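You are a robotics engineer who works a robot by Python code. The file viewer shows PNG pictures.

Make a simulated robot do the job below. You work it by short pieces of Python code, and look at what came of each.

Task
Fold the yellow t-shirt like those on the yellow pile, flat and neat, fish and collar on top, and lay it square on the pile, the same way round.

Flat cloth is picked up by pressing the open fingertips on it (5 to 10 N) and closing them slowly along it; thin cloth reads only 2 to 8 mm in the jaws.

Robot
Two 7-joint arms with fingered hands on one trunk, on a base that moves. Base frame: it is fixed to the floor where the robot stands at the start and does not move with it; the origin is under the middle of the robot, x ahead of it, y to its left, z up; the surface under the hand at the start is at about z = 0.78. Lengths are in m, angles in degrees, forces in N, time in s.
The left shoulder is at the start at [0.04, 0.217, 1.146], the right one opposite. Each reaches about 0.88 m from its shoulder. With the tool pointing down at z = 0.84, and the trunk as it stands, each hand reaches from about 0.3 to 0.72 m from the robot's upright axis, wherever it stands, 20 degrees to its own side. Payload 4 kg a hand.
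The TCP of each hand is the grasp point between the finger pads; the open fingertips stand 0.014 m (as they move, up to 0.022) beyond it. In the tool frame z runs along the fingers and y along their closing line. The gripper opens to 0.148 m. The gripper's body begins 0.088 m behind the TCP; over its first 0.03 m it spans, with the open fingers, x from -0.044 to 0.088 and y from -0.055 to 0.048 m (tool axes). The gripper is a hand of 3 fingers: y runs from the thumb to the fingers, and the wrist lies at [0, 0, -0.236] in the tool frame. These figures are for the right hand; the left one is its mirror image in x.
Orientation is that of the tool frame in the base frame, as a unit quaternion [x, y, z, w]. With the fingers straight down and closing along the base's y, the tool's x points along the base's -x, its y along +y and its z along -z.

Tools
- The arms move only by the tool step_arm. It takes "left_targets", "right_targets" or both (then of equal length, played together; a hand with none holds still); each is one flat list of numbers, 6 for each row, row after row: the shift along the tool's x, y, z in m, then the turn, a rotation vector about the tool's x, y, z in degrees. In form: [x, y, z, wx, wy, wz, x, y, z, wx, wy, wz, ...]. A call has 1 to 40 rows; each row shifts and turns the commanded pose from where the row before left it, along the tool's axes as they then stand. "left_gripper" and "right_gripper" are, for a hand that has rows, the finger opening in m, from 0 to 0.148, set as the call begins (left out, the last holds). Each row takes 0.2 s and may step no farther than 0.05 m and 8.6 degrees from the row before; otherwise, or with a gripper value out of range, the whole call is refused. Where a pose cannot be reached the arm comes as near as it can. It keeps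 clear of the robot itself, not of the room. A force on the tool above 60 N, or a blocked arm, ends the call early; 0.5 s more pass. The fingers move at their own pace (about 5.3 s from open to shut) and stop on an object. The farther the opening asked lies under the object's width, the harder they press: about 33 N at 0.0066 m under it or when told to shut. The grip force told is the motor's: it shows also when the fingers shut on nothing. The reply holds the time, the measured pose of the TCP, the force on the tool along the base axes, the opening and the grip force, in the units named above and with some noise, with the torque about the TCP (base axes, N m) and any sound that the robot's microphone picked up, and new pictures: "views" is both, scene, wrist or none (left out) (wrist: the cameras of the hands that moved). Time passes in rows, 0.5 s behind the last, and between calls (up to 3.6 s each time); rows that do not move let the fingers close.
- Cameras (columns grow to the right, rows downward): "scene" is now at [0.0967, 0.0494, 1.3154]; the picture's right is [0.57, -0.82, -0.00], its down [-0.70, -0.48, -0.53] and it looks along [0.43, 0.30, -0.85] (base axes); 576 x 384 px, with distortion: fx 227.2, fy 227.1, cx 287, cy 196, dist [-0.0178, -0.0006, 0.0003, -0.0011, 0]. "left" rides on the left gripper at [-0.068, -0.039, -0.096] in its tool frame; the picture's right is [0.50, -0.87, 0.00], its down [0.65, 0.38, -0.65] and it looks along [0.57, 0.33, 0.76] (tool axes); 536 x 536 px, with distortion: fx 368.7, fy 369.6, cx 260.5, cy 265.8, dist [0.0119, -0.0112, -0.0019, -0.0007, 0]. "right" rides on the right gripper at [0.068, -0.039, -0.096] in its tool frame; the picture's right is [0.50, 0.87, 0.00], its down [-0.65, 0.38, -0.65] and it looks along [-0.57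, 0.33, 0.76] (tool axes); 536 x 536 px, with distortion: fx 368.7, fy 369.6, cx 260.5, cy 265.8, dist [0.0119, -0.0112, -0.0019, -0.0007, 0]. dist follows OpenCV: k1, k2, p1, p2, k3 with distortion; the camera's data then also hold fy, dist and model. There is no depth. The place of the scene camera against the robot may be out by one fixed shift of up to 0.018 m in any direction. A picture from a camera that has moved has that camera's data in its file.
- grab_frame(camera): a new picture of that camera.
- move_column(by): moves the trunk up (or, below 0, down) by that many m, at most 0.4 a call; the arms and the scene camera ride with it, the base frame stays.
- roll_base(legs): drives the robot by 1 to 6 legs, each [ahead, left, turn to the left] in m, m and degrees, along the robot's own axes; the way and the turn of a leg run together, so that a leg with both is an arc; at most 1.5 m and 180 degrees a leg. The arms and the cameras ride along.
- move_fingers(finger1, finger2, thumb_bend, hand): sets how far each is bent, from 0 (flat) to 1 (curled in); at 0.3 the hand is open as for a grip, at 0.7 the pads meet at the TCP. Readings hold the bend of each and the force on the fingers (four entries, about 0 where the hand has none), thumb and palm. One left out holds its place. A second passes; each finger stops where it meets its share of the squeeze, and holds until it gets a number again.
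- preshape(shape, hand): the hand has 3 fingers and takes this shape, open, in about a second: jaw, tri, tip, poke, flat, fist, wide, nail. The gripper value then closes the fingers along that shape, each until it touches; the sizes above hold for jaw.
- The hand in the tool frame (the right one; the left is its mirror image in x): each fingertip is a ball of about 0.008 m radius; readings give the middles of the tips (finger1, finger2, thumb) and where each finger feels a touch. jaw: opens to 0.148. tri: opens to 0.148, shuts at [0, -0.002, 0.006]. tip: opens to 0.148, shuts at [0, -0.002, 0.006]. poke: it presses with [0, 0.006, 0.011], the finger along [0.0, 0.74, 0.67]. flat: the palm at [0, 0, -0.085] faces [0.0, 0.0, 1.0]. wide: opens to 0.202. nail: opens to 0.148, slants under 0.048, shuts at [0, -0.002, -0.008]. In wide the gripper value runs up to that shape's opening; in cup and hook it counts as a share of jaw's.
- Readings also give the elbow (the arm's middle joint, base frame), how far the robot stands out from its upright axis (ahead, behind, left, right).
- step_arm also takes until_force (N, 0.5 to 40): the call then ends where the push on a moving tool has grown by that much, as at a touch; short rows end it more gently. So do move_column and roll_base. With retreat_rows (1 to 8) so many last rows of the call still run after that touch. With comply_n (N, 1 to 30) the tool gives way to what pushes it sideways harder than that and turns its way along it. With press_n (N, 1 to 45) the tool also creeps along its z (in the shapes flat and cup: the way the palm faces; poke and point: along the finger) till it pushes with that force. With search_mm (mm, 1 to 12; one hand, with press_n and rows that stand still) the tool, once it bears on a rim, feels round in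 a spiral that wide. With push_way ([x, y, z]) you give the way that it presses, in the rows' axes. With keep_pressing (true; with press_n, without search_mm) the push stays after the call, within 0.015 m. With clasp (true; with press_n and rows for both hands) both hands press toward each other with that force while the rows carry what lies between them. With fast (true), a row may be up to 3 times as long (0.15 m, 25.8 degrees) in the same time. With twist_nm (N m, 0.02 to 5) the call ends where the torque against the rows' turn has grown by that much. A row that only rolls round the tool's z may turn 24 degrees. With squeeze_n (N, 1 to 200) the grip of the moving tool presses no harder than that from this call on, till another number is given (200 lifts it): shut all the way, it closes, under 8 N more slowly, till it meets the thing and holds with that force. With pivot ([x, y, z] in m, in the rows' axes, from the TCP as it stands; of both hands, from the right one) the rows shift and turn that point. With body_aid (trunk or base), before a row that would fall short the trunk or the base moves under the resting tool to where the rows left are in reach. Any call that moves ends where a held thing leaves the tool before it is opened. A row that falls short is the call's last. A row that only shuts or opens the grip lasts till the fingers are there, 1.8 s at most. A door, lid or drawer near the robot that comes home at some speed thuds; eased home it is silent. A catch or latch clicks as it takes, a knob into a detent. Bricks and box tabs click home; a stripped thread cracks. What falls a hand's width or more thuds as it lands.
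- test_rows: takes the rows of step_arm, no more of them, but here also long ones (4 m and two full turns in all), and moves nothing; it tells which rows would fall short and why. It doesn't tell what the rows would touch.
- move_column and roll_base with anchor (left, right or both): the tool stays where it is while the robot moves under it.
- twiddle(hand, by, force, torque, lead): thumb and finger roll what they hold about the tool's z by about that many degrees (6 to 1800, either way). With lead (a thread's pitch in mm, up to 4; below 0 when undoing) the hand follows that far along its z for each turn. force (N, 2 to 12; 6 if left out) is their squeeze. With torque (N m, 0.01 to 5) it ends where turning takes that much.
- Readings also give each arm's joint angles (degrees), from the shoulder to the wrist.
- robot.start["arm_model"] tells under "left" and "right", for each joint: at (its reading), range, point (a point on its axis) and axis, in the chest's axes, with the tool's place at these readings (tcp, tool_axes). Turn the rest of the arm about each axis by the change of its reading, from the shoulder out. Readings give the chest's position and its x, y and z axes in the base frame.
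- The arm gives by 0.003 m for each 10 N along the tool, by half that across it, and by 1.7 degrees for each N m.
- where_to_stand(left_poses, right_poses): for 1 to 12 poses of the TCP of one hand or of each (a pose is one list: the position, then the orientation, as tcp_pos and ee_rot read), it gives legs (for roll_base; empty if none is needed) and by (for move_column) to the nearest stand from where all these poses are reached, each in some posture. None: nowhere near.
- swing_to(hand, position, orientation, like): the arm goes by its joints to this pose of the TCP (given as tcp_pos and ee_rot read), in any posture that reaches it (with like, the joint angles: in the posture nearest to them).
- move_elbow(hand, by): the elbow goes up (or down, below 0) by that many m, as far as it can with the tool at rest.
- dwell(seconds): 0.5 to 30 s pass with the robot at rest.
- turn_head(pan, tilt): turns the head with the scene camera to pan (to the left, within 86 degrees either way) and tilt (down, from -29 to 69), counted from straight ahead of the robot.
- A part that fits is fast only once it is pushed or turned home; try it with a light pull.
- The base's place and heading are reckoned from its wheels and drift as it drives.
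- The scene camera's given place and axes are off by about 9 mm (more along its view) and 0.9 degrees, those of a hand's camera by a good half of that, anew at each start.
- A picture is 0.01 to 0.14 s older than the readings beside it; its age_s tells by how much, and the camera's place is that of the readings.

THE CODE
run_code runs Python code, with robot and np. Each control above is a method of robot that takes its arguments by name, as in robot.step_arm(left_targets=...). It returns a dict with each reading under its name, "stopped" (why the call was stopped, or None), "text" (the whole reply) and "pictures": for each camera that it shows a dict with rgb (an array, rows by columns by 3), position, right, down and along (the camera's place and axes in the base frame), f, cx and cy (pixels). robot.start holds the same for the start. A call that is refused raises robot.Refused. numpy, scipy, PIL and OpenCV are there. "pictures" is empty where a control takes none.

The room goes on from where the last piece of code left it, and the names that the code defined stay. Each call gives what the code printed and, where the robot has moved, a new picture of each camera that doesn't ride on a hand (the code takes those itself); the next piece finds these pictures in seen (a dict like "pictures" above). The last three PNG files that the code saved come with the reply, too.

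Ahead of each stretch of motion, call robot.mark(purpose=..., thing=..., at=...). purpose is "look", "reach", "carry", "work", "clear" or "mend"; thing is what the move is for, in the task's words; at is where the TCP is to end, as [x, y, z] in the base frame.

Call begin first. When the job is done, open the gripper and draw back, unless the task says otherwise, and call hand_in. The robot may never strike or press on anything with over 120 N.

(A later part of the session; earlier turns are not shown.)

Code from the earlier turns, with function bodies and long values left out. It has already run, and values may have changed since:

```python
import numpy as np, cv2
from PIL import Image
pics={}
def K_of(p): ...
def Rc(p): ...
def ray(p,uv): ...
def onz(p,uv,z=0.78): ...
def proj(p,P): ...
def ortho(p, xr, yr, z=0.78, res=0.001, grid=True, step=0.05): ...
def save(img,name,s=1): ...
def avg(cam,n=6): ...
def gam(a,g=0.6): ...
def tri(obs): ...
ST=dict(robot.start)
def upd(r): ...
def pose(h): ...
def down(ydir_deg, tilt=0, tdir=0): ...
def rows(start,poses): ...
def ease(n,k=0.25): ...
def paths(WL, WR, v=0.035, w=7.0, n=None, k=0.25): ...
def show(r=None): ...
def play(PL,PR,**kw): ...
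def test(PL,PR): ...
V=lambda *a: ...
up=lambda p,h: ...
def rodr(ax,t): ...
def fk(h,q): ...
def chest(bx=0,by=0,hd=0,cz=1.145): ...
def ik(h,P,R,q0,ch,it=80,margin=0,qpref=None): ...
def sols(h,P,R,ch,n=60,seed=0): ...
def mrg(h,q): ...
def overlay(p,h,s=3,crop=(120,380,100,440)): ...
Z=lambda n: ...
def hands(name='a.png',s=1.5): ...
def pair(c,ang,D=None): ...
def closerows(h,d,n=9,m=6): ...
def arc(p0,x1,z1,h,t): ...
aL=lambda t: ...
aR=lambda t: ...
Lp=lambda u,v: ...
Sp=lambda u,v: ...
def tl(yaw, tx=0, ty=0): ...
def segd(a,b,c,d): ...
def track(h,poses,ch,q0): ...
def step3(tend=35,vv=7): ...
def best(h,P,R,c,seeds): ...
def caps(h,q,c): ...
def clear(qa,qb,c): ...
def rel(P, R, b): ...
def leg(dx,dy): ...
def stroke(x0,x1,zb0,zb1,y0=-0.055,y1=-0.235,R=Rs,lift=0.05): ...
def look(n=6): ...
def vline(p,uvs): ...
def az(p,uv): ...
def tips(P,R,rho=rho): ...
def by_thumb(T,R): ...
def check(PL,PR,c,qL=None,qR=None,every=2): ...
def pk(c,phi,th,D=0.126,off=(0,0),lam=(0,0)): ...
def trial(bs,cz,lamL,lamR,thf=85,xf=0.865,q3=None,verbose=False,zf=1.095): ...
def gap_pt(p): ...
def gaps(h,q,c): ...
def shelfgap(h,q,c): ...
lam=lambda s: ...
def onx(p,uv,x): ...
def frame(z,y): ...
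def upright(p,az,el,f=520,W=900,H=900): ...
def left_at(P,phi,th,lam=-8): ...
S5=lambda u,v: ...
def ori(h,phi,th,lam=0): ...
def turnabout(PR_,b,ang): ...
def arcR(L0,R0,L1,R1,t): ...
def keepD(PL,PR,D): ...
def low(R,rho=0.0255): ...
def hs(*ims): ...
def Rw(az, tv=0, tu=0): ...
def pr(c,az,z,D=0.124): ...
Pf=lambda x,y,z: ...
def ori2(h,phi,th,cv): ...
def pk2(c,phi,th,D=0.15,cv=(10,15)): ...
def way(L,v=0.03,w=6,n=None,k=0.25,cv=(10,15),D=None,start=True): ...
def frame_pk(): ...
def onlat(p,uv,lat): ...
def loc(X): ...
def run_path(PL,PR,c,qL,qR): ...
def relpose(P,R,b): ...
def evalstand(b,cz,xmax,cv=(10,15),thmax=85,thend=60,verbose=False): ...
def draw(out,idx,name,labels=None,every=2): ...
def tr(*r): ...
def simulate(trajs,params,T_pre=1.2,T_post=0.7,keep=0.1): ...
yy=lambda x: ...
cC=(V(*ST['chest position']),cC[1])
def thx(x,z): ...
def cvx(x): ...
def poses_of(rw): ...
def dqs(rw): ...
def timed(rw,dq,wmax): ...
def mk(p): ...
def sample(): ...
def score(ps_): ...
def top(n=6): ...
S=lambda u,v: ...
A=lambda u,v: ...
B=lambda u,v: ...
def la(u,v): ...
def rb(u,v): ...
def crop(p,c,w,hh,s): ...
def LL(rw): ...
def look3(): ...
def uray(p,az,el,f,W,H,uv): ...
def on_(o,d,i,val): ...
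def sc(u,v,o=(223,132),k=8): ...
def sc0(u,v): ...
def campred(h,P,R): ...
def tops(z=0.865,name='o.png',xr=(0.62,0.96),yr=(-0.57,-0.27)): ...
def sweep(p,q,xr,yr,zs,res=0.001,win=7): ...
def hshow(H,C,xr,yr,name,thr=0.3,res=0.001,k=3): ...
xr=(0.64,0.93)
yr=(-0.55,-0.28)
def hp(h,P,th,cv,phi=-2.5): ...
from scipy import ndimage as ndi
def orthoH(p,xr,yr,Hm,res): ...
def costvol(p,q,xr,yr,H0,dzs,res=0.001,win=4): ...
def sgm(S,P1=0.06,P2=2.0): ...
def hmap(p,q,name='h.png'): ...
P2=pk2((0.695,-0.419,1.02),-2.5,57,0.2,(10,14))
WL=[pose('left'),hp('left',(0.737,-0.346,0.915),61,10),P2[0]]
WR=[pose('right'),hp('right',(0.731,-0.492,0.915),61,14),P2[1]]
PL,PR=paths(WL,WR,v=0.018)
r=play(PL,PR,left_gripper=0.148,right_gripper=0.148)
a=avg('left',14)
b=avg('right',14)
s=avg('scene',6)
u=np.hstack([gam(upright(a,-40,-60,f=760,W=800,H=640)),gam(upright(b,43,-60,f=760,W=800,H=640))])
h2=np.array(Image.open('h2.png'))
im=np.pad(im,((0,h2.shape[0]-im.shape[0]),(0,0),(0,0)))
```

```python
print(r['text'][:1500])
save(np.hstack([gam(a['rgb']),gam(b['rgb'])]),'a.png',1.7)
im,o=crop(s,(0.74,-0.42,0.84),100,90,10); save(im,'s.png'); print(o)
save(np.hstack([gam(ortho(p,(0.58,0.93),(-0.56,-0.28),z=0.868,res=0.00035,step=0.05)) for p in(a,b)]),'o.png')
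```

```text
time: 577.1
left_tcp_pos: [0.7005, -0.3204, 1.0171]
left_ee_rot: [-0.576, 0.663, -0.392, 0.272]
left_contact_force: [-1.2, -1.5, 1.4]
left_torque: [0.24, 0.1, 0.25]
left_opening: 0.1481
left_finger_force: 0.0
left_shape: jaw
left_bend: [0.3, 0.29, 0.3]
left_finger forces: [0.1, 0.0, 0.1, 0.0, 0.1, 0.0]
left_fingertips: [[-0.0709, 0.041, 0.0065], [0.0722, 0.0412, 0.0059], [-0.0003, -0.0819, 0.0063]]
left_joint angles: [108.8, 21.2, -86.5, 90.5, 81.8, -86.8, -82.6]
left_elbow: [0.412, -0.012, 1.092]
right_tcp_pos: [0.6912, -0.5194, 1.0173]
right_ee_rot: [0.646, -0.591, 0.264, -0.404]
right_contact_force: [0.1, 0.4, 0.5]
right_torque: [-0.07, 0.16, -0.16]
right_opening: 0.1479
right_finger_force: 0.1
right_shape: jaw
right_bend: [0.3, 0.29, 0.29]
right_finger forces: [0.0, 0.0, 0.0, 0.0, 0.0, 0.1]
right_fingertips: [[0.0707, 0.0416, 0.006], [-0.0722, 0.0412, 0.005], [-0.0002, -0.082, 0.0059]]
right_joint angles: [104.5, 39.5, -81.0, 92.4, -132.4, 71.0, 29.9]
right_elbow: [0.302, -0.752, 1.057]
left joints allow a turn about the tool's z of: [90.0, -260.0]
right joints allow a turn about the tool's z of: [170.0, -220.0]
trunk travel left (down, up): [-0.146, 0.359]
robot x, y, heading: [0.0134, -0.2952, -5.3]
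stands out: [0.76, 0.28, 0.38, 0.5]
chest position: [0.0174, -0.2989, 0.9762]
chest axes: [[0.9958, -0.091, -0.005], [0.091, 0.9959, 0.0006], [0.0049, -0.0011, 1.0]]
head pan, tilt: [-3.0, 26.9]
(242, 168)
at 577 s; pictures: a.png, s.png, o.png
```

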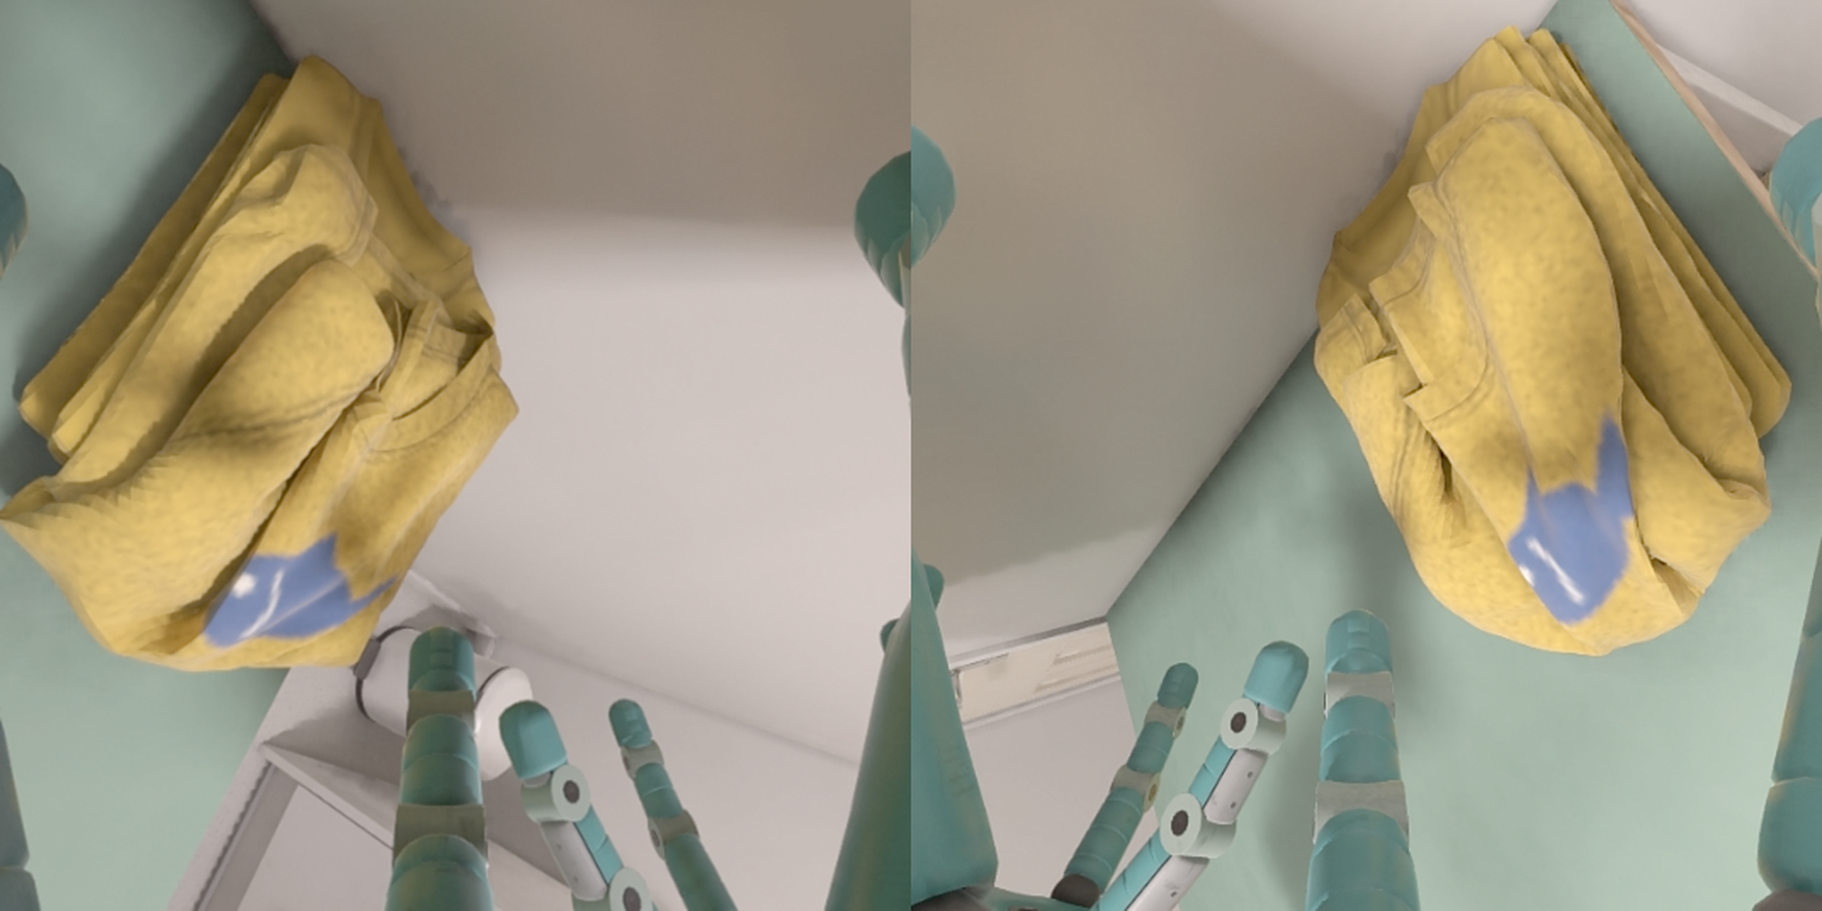

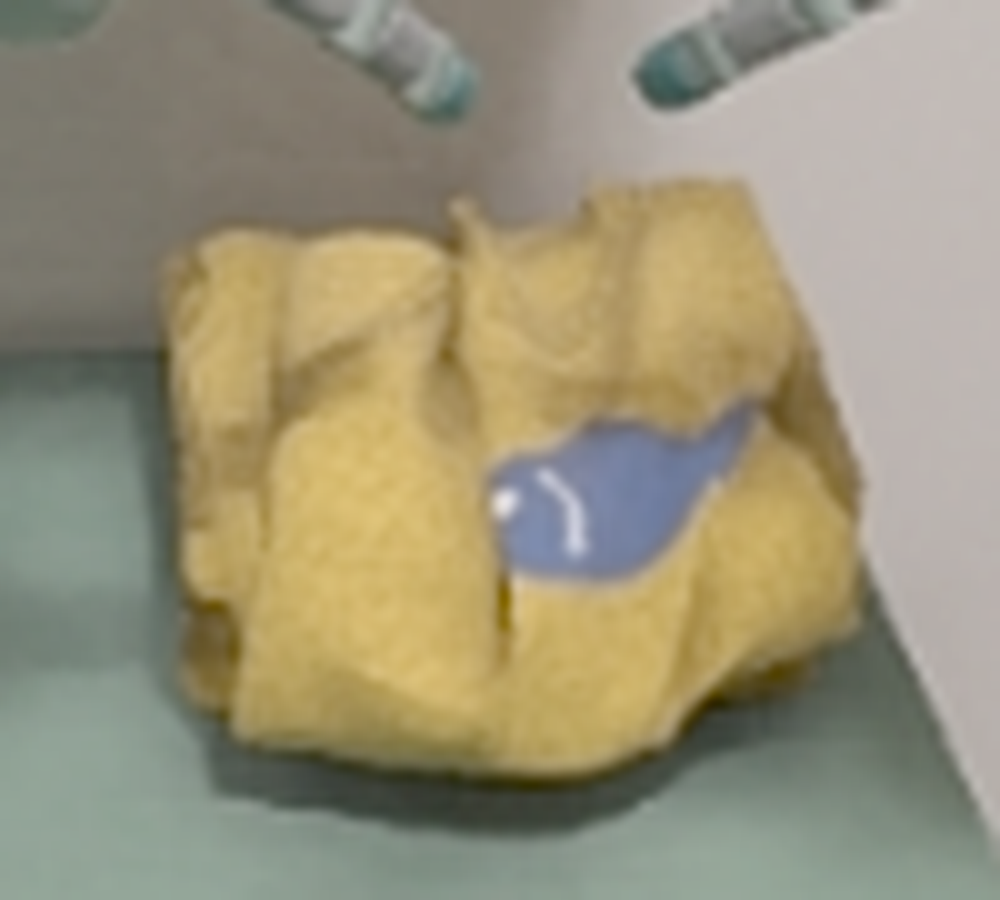

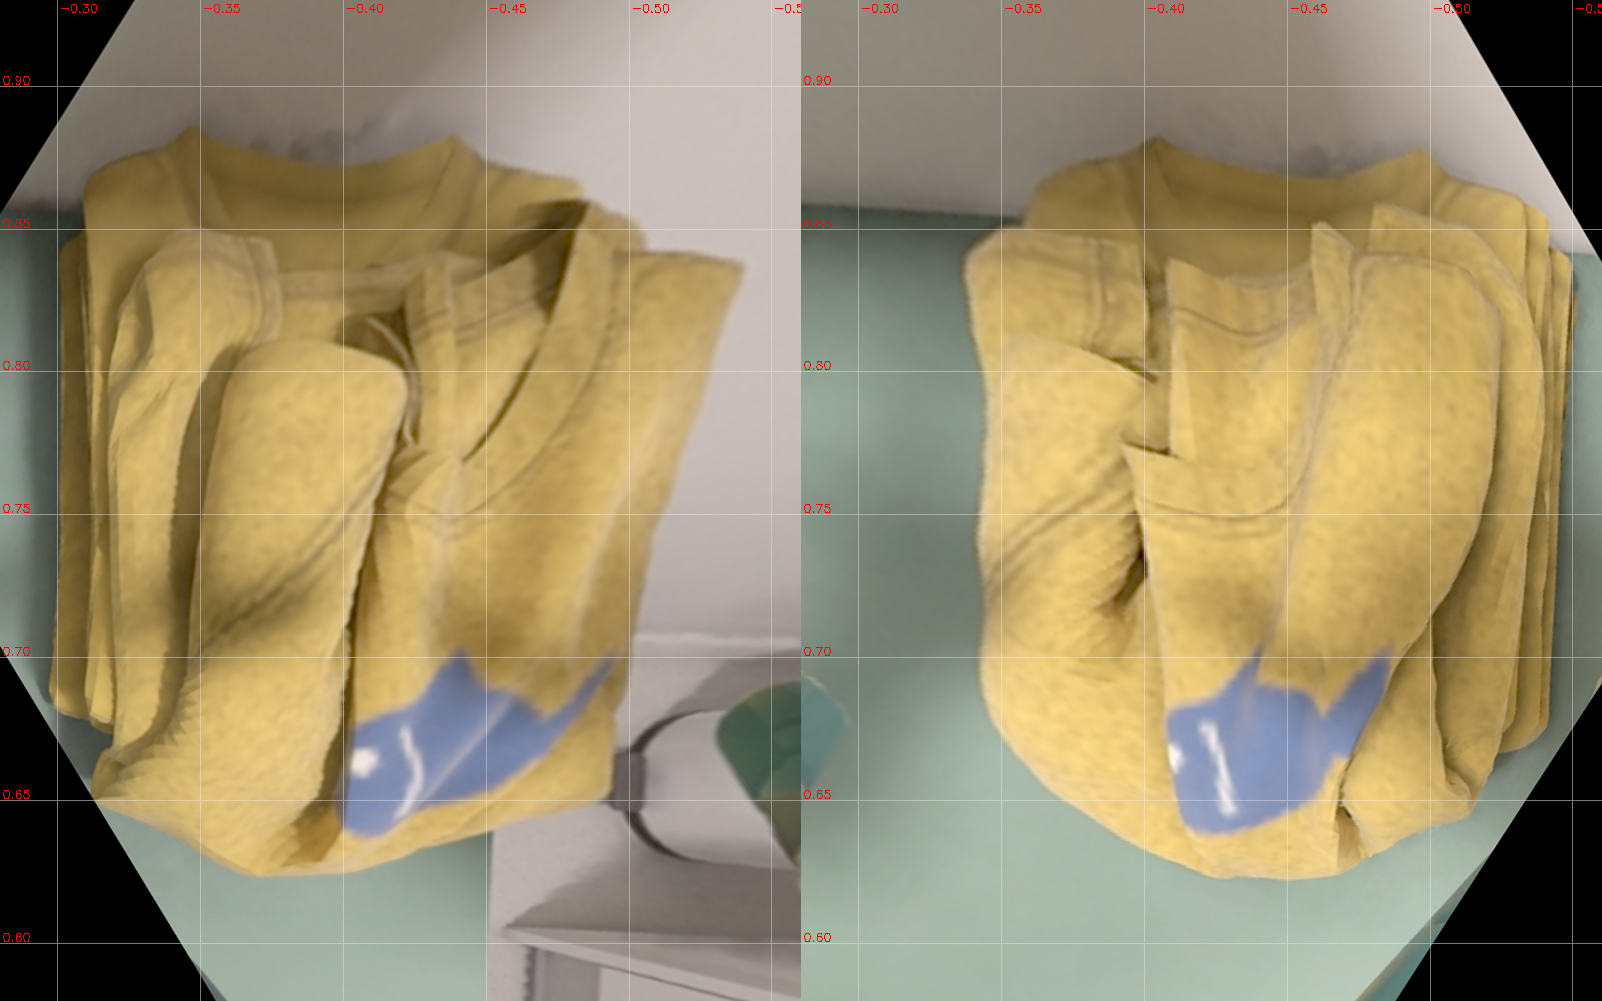

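```python
a=avg('left',24);b=avg('right',24)
def aim(p,X):
    d=V(*X)-V(*p['position']);return np.degrees(np.arctan2(d[1],d[0])),np.degrees(np.arctan2(d[2],np.hypot(d[0],d[1])))
def zoom(p,X,f=1800,W=800,H=800,sharp=True):
    az,el=aim(p,X);im=gam(upright(p,az,el,f=f,W=W,H=H)).astype('f4')
    if sharp: im=im+1.0*(im-cv2.GaussianBlur(im,(0,0),14))
    return np.clip(im,0,255).astype('u1'),(p,az,el,f,W,H)
za,ia=zoom(a,(0.79,-0.41,0.865),1700,900,900);zb,ib=zoom(b,(0.79,-0.42,0.865),1700,900,900)
save(np.hstack([za,zb]),'u.png')
```

```text
at 577 s; pictures: u.png
```

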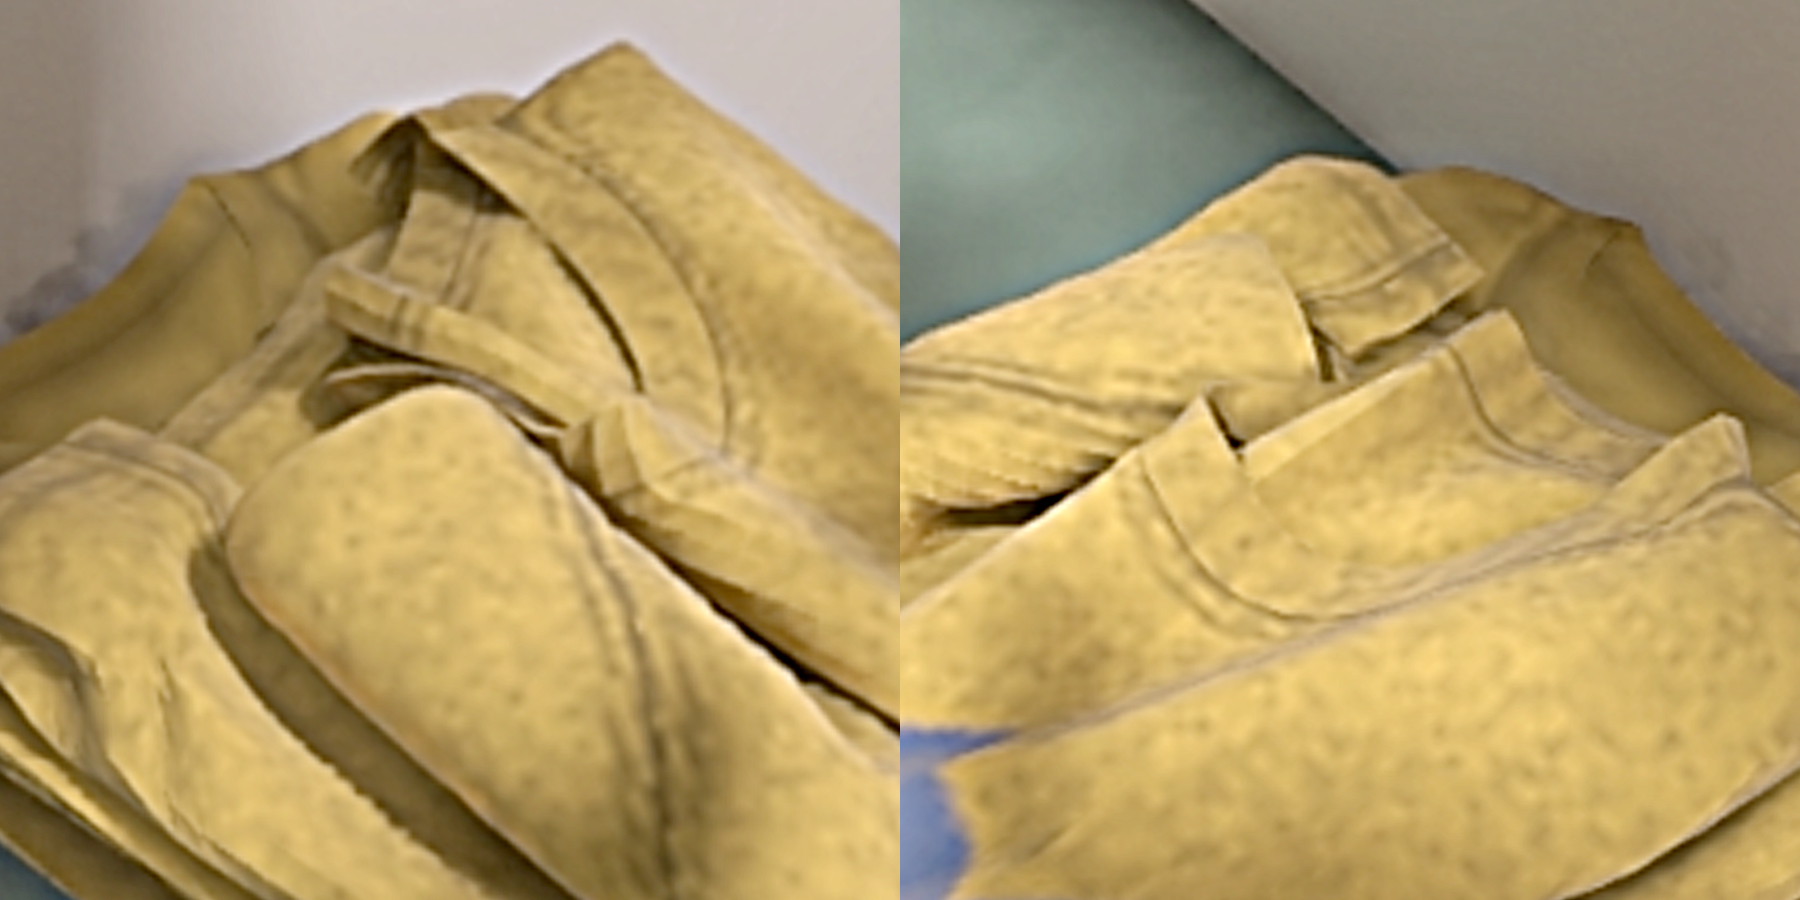

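```python
def tri2(i1,uv1,i2,uv2):
    o1,d1=uray(*i1,uv1);o2,d2=uray(*i2,uv2)
    t=np.linalg.lstsq(np.c_[d1,-d2],o2-o1,rcond=None)[0];p1=o1+d1*t[0];p2=o2+d2*t[1]
    return ((p1+p2)/2).round(4),round(float(np.linalg.norm(p1-p2)),4)
for nm,u1,u2 in[('neckR',(415,116),(1722-900,415)),('backneck ridge',(328,272),(1505-900,312)),('front ridge',(635,397),(1205-900,397)),('hem flap corner',(243,490),(1482-900,272)),('pillow far-right',(455,388),(1268-900,245)),('seam top',(565,490),(1200-900,398)),('seam mid',(655,780),(960-900,375))]:
    print(nm,tri2(ia,u1,ib,u2))
zb2,ib2=zoom(b,(0.79,-0.49,0.865),1500,900,900)
print(robot.start['arm_model']['left']['range'],robot.start['arm_model']['right']['range'])
print(robot.start['stands out'], robot.start['chest position'])
def otex(H,name,xr_=xr,yr_=yr):
    Hs=ndi.median_filter(H,9);Hs=ndi.gaussian_filter(Hs,2)
    Hk=cv2.resize(Hs,None,fx=3,fy=3)
    ims=[]
    for p in(a,b):
        xs=xr_[1]-np.arange(Hk.shape[0])*0.001/3;ys=yr_[1]-np.arange(Hk.shape[1])*0.001/3
        X,Y=np.meshgrid(xs,ys,indexing='ij');uv=proj(p,np.c_[X.ravel(),Y.ravel(),Hk.ravel()]).reshape(*X.shape,2).astype('f4')
        ims.append(gam(cv2.remap(p['rgb'],uv[...,0],uv[...,1],cv2.INTER_CUBIC)))
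    save(np.hstack(ims),name)
save(zb2,'v.png')
for th in(30,35,40,45):
    print('th',th)
    l=hp('left',(0.785,-0.385,0.872),th,14);r_=hp('right',(0.80,-0.495,0.87),th,16)
    PL,PR=paths([pose('left'),hp('left',(0.76,-0.37,0.94),th+8,14),l],[pose('right'),hp('right',(0.77,-0.505,0.94),th+8,16),r_],n=12)
    check(PL,PR,cC,None,None,6)
```

```text
neckR (array([ 0.8414, -0.4678,  0.8827]), 0.0055)
backneck ridge (array([ 0.828 , -0.4211,  0.8812]), 0.0005)
front ridge (array([ 0.758 , -0.418 ,  0.8937]), 0.0033)
hem flap corner (array([ 0.8369, -0.3913,  0.8557]), 0.0275)
pillow far-right (array([ 0.7837, -0.3981,  0.8997]), 0.0098)
seam top (array([ 0.7636, -0.4048,  0.8795]), 0.0063)
seam mid (array([ 0.7269, -0.3685,  0.8759]), 0.0181)
[[-66.0, 170.0], [-23.0, 147.0], [-147.0, 147.0], [2.0, 144.0], [-164.0, 164.0], [-164.0, 164.0], [-172.0, 172.0]] [[-66.0, 170.0], [-23.0, 147.0], [-147.0, 147.0], [2.0, 144.0], [-164.0, 164.0], [-164.0, 164.0], [-172.0, 172.0]]
[0.55, 0.28, 0.52, 0.34] [0.0056, 0.0008, 1.1452]
th 30
0 [ 0.701 -0.422  1.013] e 0.000 0.000 shelf 0.086 0.077 arm 0.105 [107  20 -86  87  82 -85 -85] [ 103   38  -81   89 -131   70   28]
6 [ 0.766 -0.438  0.938] e 0.000 0.000 shelf 0.039 0.011 arm 0.050 [ 100    5  -82   49   97  -80 -112] [ 100   19  -83   47 -112   75   -1]
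11 [ 0.793 -0.44   0.871] e 0.006 0.026 shelf 0.087 0.061 arm 0.025 [  97  -13  -76    8  103  -77 -139] [ 100    7 -108   21  -78   72  -16]
th 35
0 [ 0.701 -0.422  1.013] e 0.000 0.000 shelf 0.087 0.078 arm 0.105 [107  20 -86  88  82 -85 -85] [ 103   38  -81   89 -131   70   28]
6 [ 0.766 -0.438  0.938] e 0.000 0.000 shelf 0.056 0.028 arm 0.050 [ 100    8  -83   58   90  -76 -107] [  98   23  -82   56 -116   70    6]
11 [ 0.793 -0.44   0.871] e 0.000 0.000 shelf 0.096 0.067 arm 0.027 [  95   -3  -80   32   96  -74 -125] [  95    8  -81   24 -108   73  -14]
th 40
0 [ 0.701 -0.422  1.013] e 0.000 0.000 shelf 0.088 0.078 arm 0.105 [107  20 -87  88  81 -85 -85] [ 103   38  -81   89 -131   70   29]
6 [ 0.766 -0.438  0.938] e 0.000 0.000 shelf 0.074 0.047 arm 0.050 [  99   10  -85   65   83  -73 -103] [  97   26  -81   63 -120   65   13]
11 [ 0.793 -0.44   0.871] e 0.000 0.000 shelf 0.108 0.079 arm 0.027 [  94    2  -83   44   89  -70 -117] [  93   15  -81   41 -112   66   -2]
th 45
0 [ 0.701 -0.422  1.013] e 0.000 0.000 shelf 0.089 0.079 arm 0.105 [107  20 -87  88  81 -85 -84] [ 103   38  -81   90 -132   69   29]
6 [ 0.766 -0.438  0.938] e 0.000 0.000 shelf 0.093 0.066 arm 0.050 [ 98  12 -86  70  75 -71 -98] [  95   28  -81   69 -125   60   19]
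11 [ 0.793 -0.44   0.871] e 0.000 0.000 shelf 0.123 0.094 arm 0.027 [  93    5  -85   53   81  -67 -110] [  91   19  -81   50 -117   60    7]
at 577 s; pictures: v.png
```

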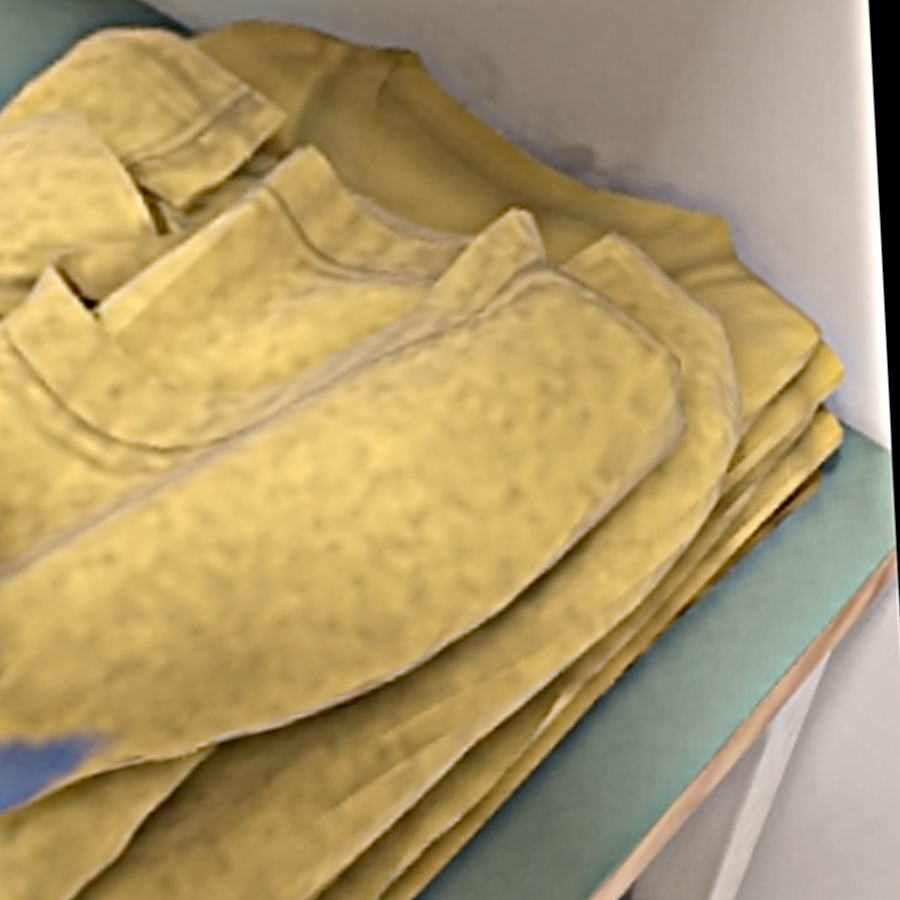

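```python
gl=hp('left',(0.775,-0.377,0.895),42,17);gr=hp('right',(0.798,-0.493,0.889),42,18)
print(tips(*gl,0.031).round(3));print(tips(*gr,0.035).round(3))
ul=(gl[0]+V(-0.004,0,0.028),gl[1]);ur=(gr[0]+V(-0.004,0,0.03),gr[1])
WL=[pose('left'),hp('left',(0.735,-0.345,0.972),51,14),ul];WR=[pose('right'),hp('right',(0.745,-0.51,0.968),52,16),ur]
PL,PR=paths(WL,WR,n=19)
test(PL,PR); qL,qR=check(PL,PR,cC,None,None,3)
def joints(P,R,rho):
    o=[]
    for a_ in(30,150,270):
        u=V(np.cos(np.radians(a_)),np.sin(np.radians(a_)),0)
        for rr,zz in((rho,0.006),(rho*0.85+0.016,-0.008),(rho*0.45+0.042,-0.04)): o.append(u*rr+V(0,0,zz))
    return R.apply(np.array(o))+P
for i,(l,r_) in enumerate(zip(PL,PR)):
    op=max(0.05,0.148-0.028*0.2*i); rho_=0.008+op/2
    d=min(np.linalg.norm(p-q) for p in joints(*l,rho_) for q in joints(*r_,rho_))
    if i%3==0: print(i,round(op,3),round(d,3),tips(*l,rho_)[:,2].min().round(3),tips(*r_,rho_)[:,2].min().round(3))
```

```text
[[ 0.761 -0.404  0.886]
 [ 0.774 -0.353  0.875]
 [ 0.802 -0.38   0.911]]
[[ 0.794 -0.52   0.866]
 [ 0.784 -0.462  0.88 ]
 [ 0.828 -0.492  0.908]]
every row is in reach
0 [ 0.698 -0.42   1.015] e 0.000 0.000 shelf 0.091 0.079 arm 0.109 [107  21 -87  89  81 -85 -84] [ 103   39  -81   91 -132   70   29]
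3 [ 0.709 -0.422  1.004] e 0.000 0.000 shelf 0.084 0.079 arm 0.103 [106  20 -86  86  81 -83 -87] [ 102   37  -81   87 -130   68   27]
6 [ 0.725 -0.425  0.986] e 0.000 0.000 shelf 0.076 0.066 arm 0.092 [104  19 -85  82  81 -80 -91] [ 100   34  -81   81 -128   66   24]
9 [ 0.742 -0.428  0.968] e 0.000 0.000 shelf 0.071 0.054 arm 0.079 [102  17 -85  76  82 -77 -96] [  98   31  -81   74 -124   65   19]
12 [ 0.759 -0.431  0.949] e 0.000 0.000 shelf 0.065 0.042 arm 0.064 [ 100   13  -84   68   86  -75 -102] [  97   26  -81   63 -119   65   12]
15 [ 0.774 -0.434  0.931] e 0.000 0.000 shelf 0.065 0.038 arm 0.047 [  98   10  -83   59   89  -73 -109] [  97   21  -80   52 -114   67    3]
18 [ 0.783 -0.435  0.921] e 0.000 0.000 shelf 0.067 0.039 arm 0.038 [  97    7  -82   54   91  -72 -113] [  96   17  -80   44 -111   68   -2]
0 0.148 0.057 0.971 0.968
3 0.131 0.062 0.964 0.96
6 0.114 0.062 0.951 0.946
9 0.098 0.061 0.936 0.931
12 0.081 0.058 0.922 0.916
15 0.064 0.052 0.908 0.903
18 0.05 0.049 0.901 0.897
at 577 s; pictures: scene
```

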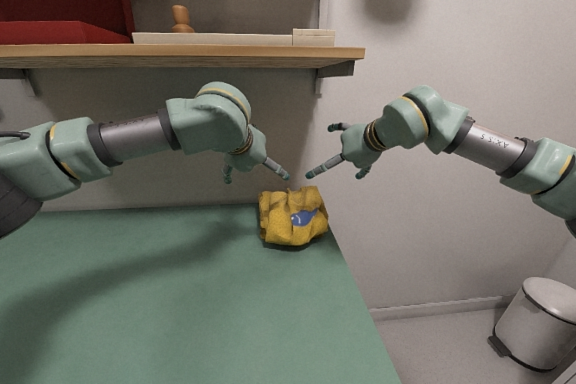

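```python
robot.mark(purpose='mend',thing='yellow t-shirt',at=[0.783,-0.435,0.921])
r=play(PL,PR,left_gripper=0.046,right_gripper=0.054); show(r)
s,a,b=look3()
save(np.hstack([gam(upright(a,-50,-45,f=620,W=800,H=700)),gam(upright(b,50,-45,f=620,W=800,H=700))]),'u.png')
for h in('left','right'): print(h,(pose(h)[1].apply(np.array(ST[h+'_fingertips']))+pose(h)[0]).round(3).tolist())
```

```text
stopped: None t 582.4
left [0.7715, -0.3763, 0.9233] z-axis [ 0.63 -0.32 -0.71] F [-1.0, -1.2, 1.9] open 0.0471 grip 0.0 q [98.1, 8.0, -81.3, 56.3, 90.0, -73.7, -111.0] elb [0.434, -0.097, 1.033]
right [0.7947, -0.4936, 0.9196] z-axis [ 0.65  0.28 -0.7 ] F [0.3, -0.3, 0.6] open 0.0525 grip 0.2 q [97.1, 18.9, -79.8, 47.7, -113.2, 68.4, 0.9] elb [0.375, -0.639, 1.026]
base [0.0134, -0.2952, -5.3] chest [0.0182, -0.2988, 0.9762]
   left joints allow a turn about the tool's z of : [60.0, -280.0]
   right joints allow a turn about the tool's z of : [180.0, -170.0]
crop origin (223, 132)
left [[0.769, -0.353, 0.903], [0.758, -0.403, 0.915], [0.798, -0.379, 0.94]]
right [[0.792, -0.521, 0.898], [0.781, -0.462, 0.911], [0.824, -0.494, 0.939]]
at 582 s; pictures: scene, s.png, a.png, u.png
```

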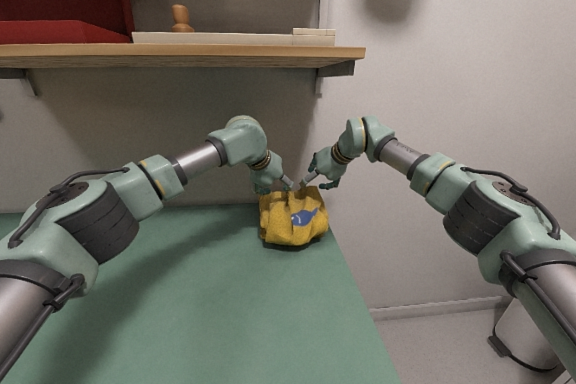

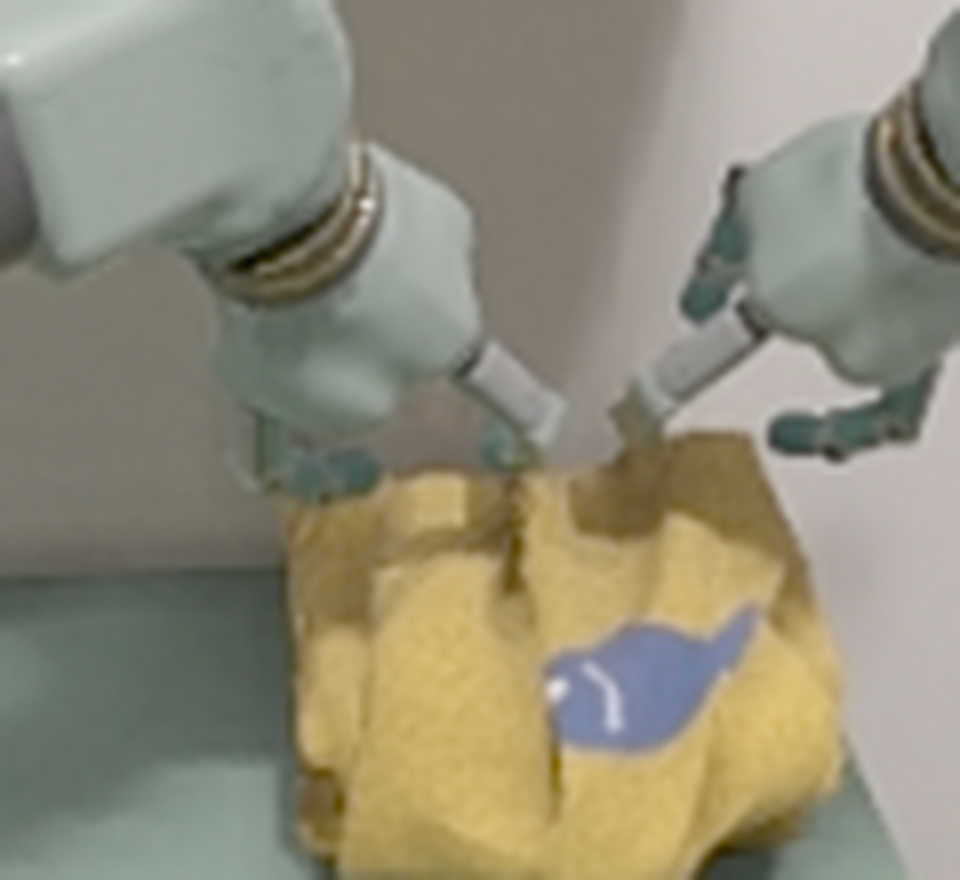

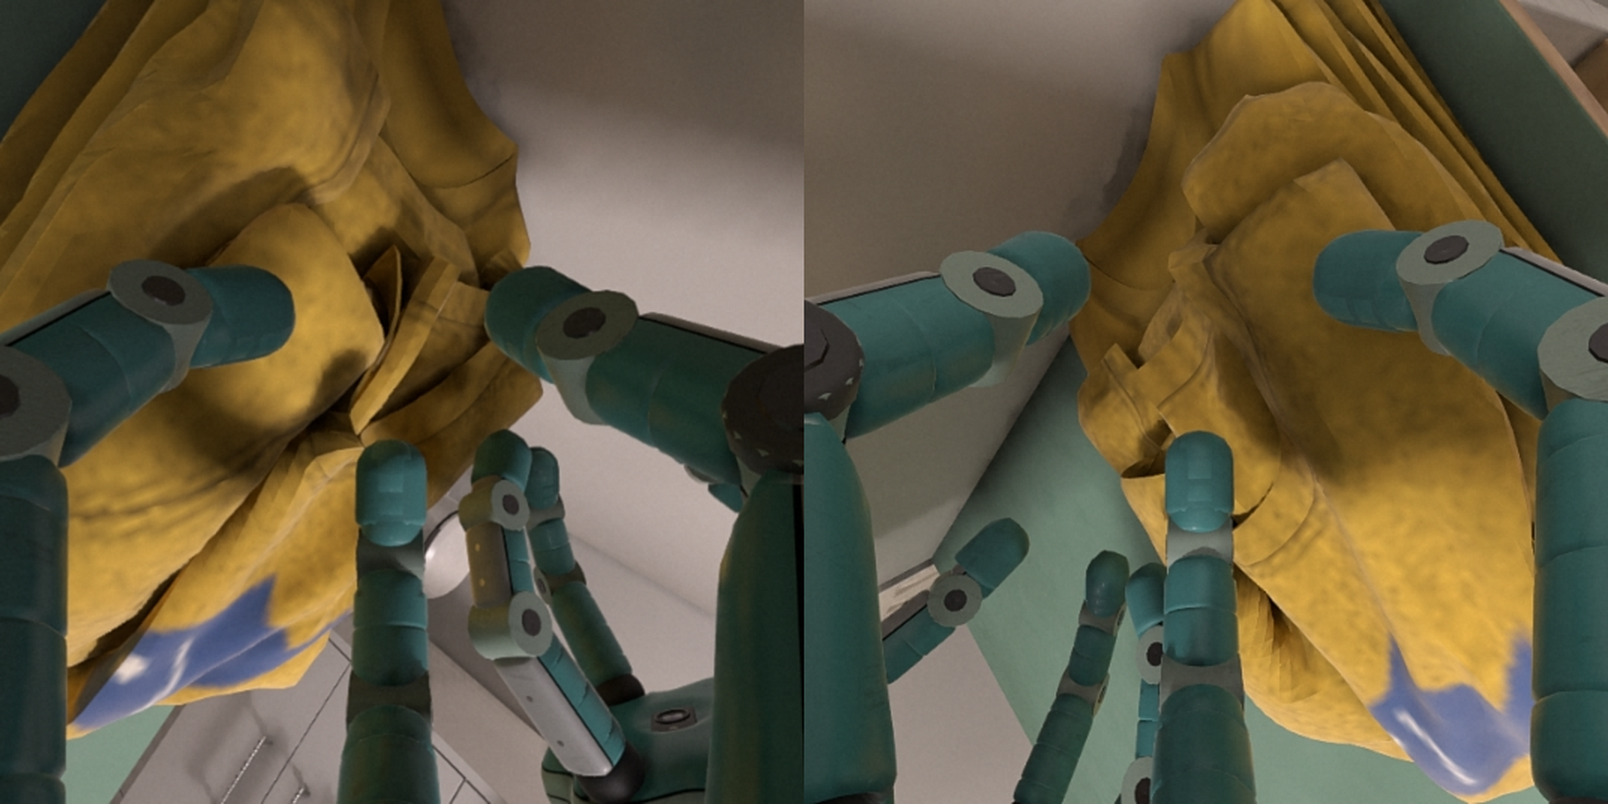

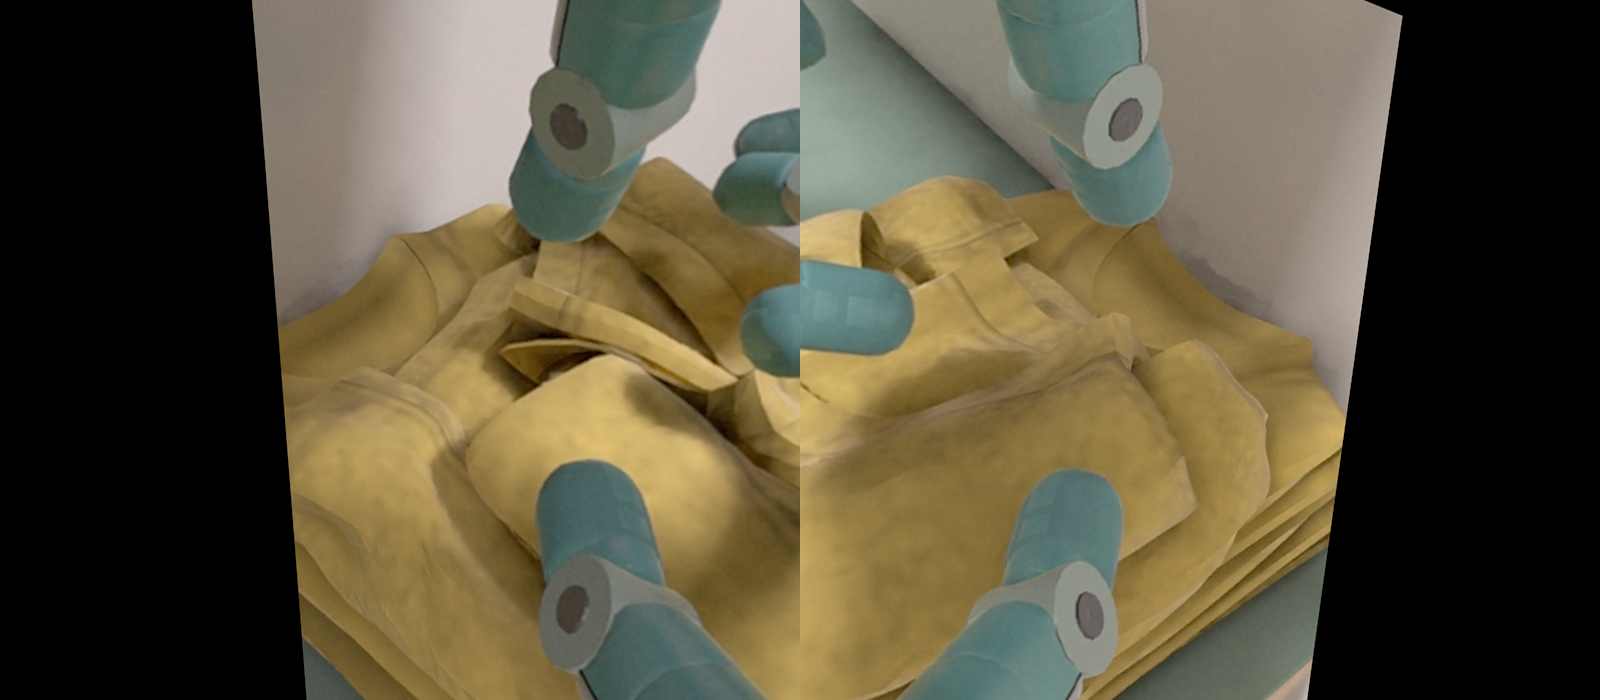

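```python
ja=(a,-50,-45,620,800,700);jb=(b,50,-45,620,800,700)
print('R shoulder corner',tri2(ib2,(683,425),jb,(397,507)))
print('R shoulder mid',tri2(ib2,(680,365),jb,(385,460)))
print('R neck base',tri2(ib2,(545,270),jb,(318,358)))
print('R hem flap a',tri2(ib2,(722,318),jb,(468,418)))
print('R hem flap b',tri2(ib2,(612,235),jb,(398,342)))
print('L pillow far-left',tri2(ia,(228,540),ja,(468,455)))
print('L pillow far-right',tri2(ia,(440,385),ja,(610,357)))
print('L hem flap',tri2(ia,(100,420),ja,(365,370)))
print('L hem flap2',tri2(ia,(243,490),ja,(467,435)))
print('L neck',tri2(ia,(325,380),ja,(502,350)))
for p,q,nm,yr_ in((a,pics['h13'][1],'h1.png',yr),(b,pics['h13'][2],'h2.png',yr)):
    hmap(p,q,nm)
save(np.hstack([np.array(Image.open('h1.png')),np.array(Image.open('h2.png'))]),'h.png')
```

```text
R shoulder corner (array([ 0.821 , -0.5245,  0.8679]), 0.0023)
R shoulder mid (array([ 0.8203, -0.5216,  0.8842]), 0.0016)
R neck base (array([ 0.828 , -0.4842,  0.8815]), 0.0002)
R hem flap a (array([ 0.8595, -0.5108,  0.8581]), 0.0024)
R hem flap b (array([ 0.8579, -0.4815,  0.8674]), 0.0012)
L pillow far-left (array([ 0.8012, -0.3626,  0.8759]), 0.0009)
L pillow far-right (array([ 0.7863, -0.4022,  0.8901]), 0.0002)
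L hem flap (array([ 0.8477, -0.3756,  0.865 ]), 0.0003)
L hem flap2 (array([ 0.8059, -0.3703,  0.8757]), 0.0035)
L neck (array([ 0.8205, -0.4098,  0.8651]), 0.0005)
at 582 s; pictures: h1.png, h2.png, h.png
```

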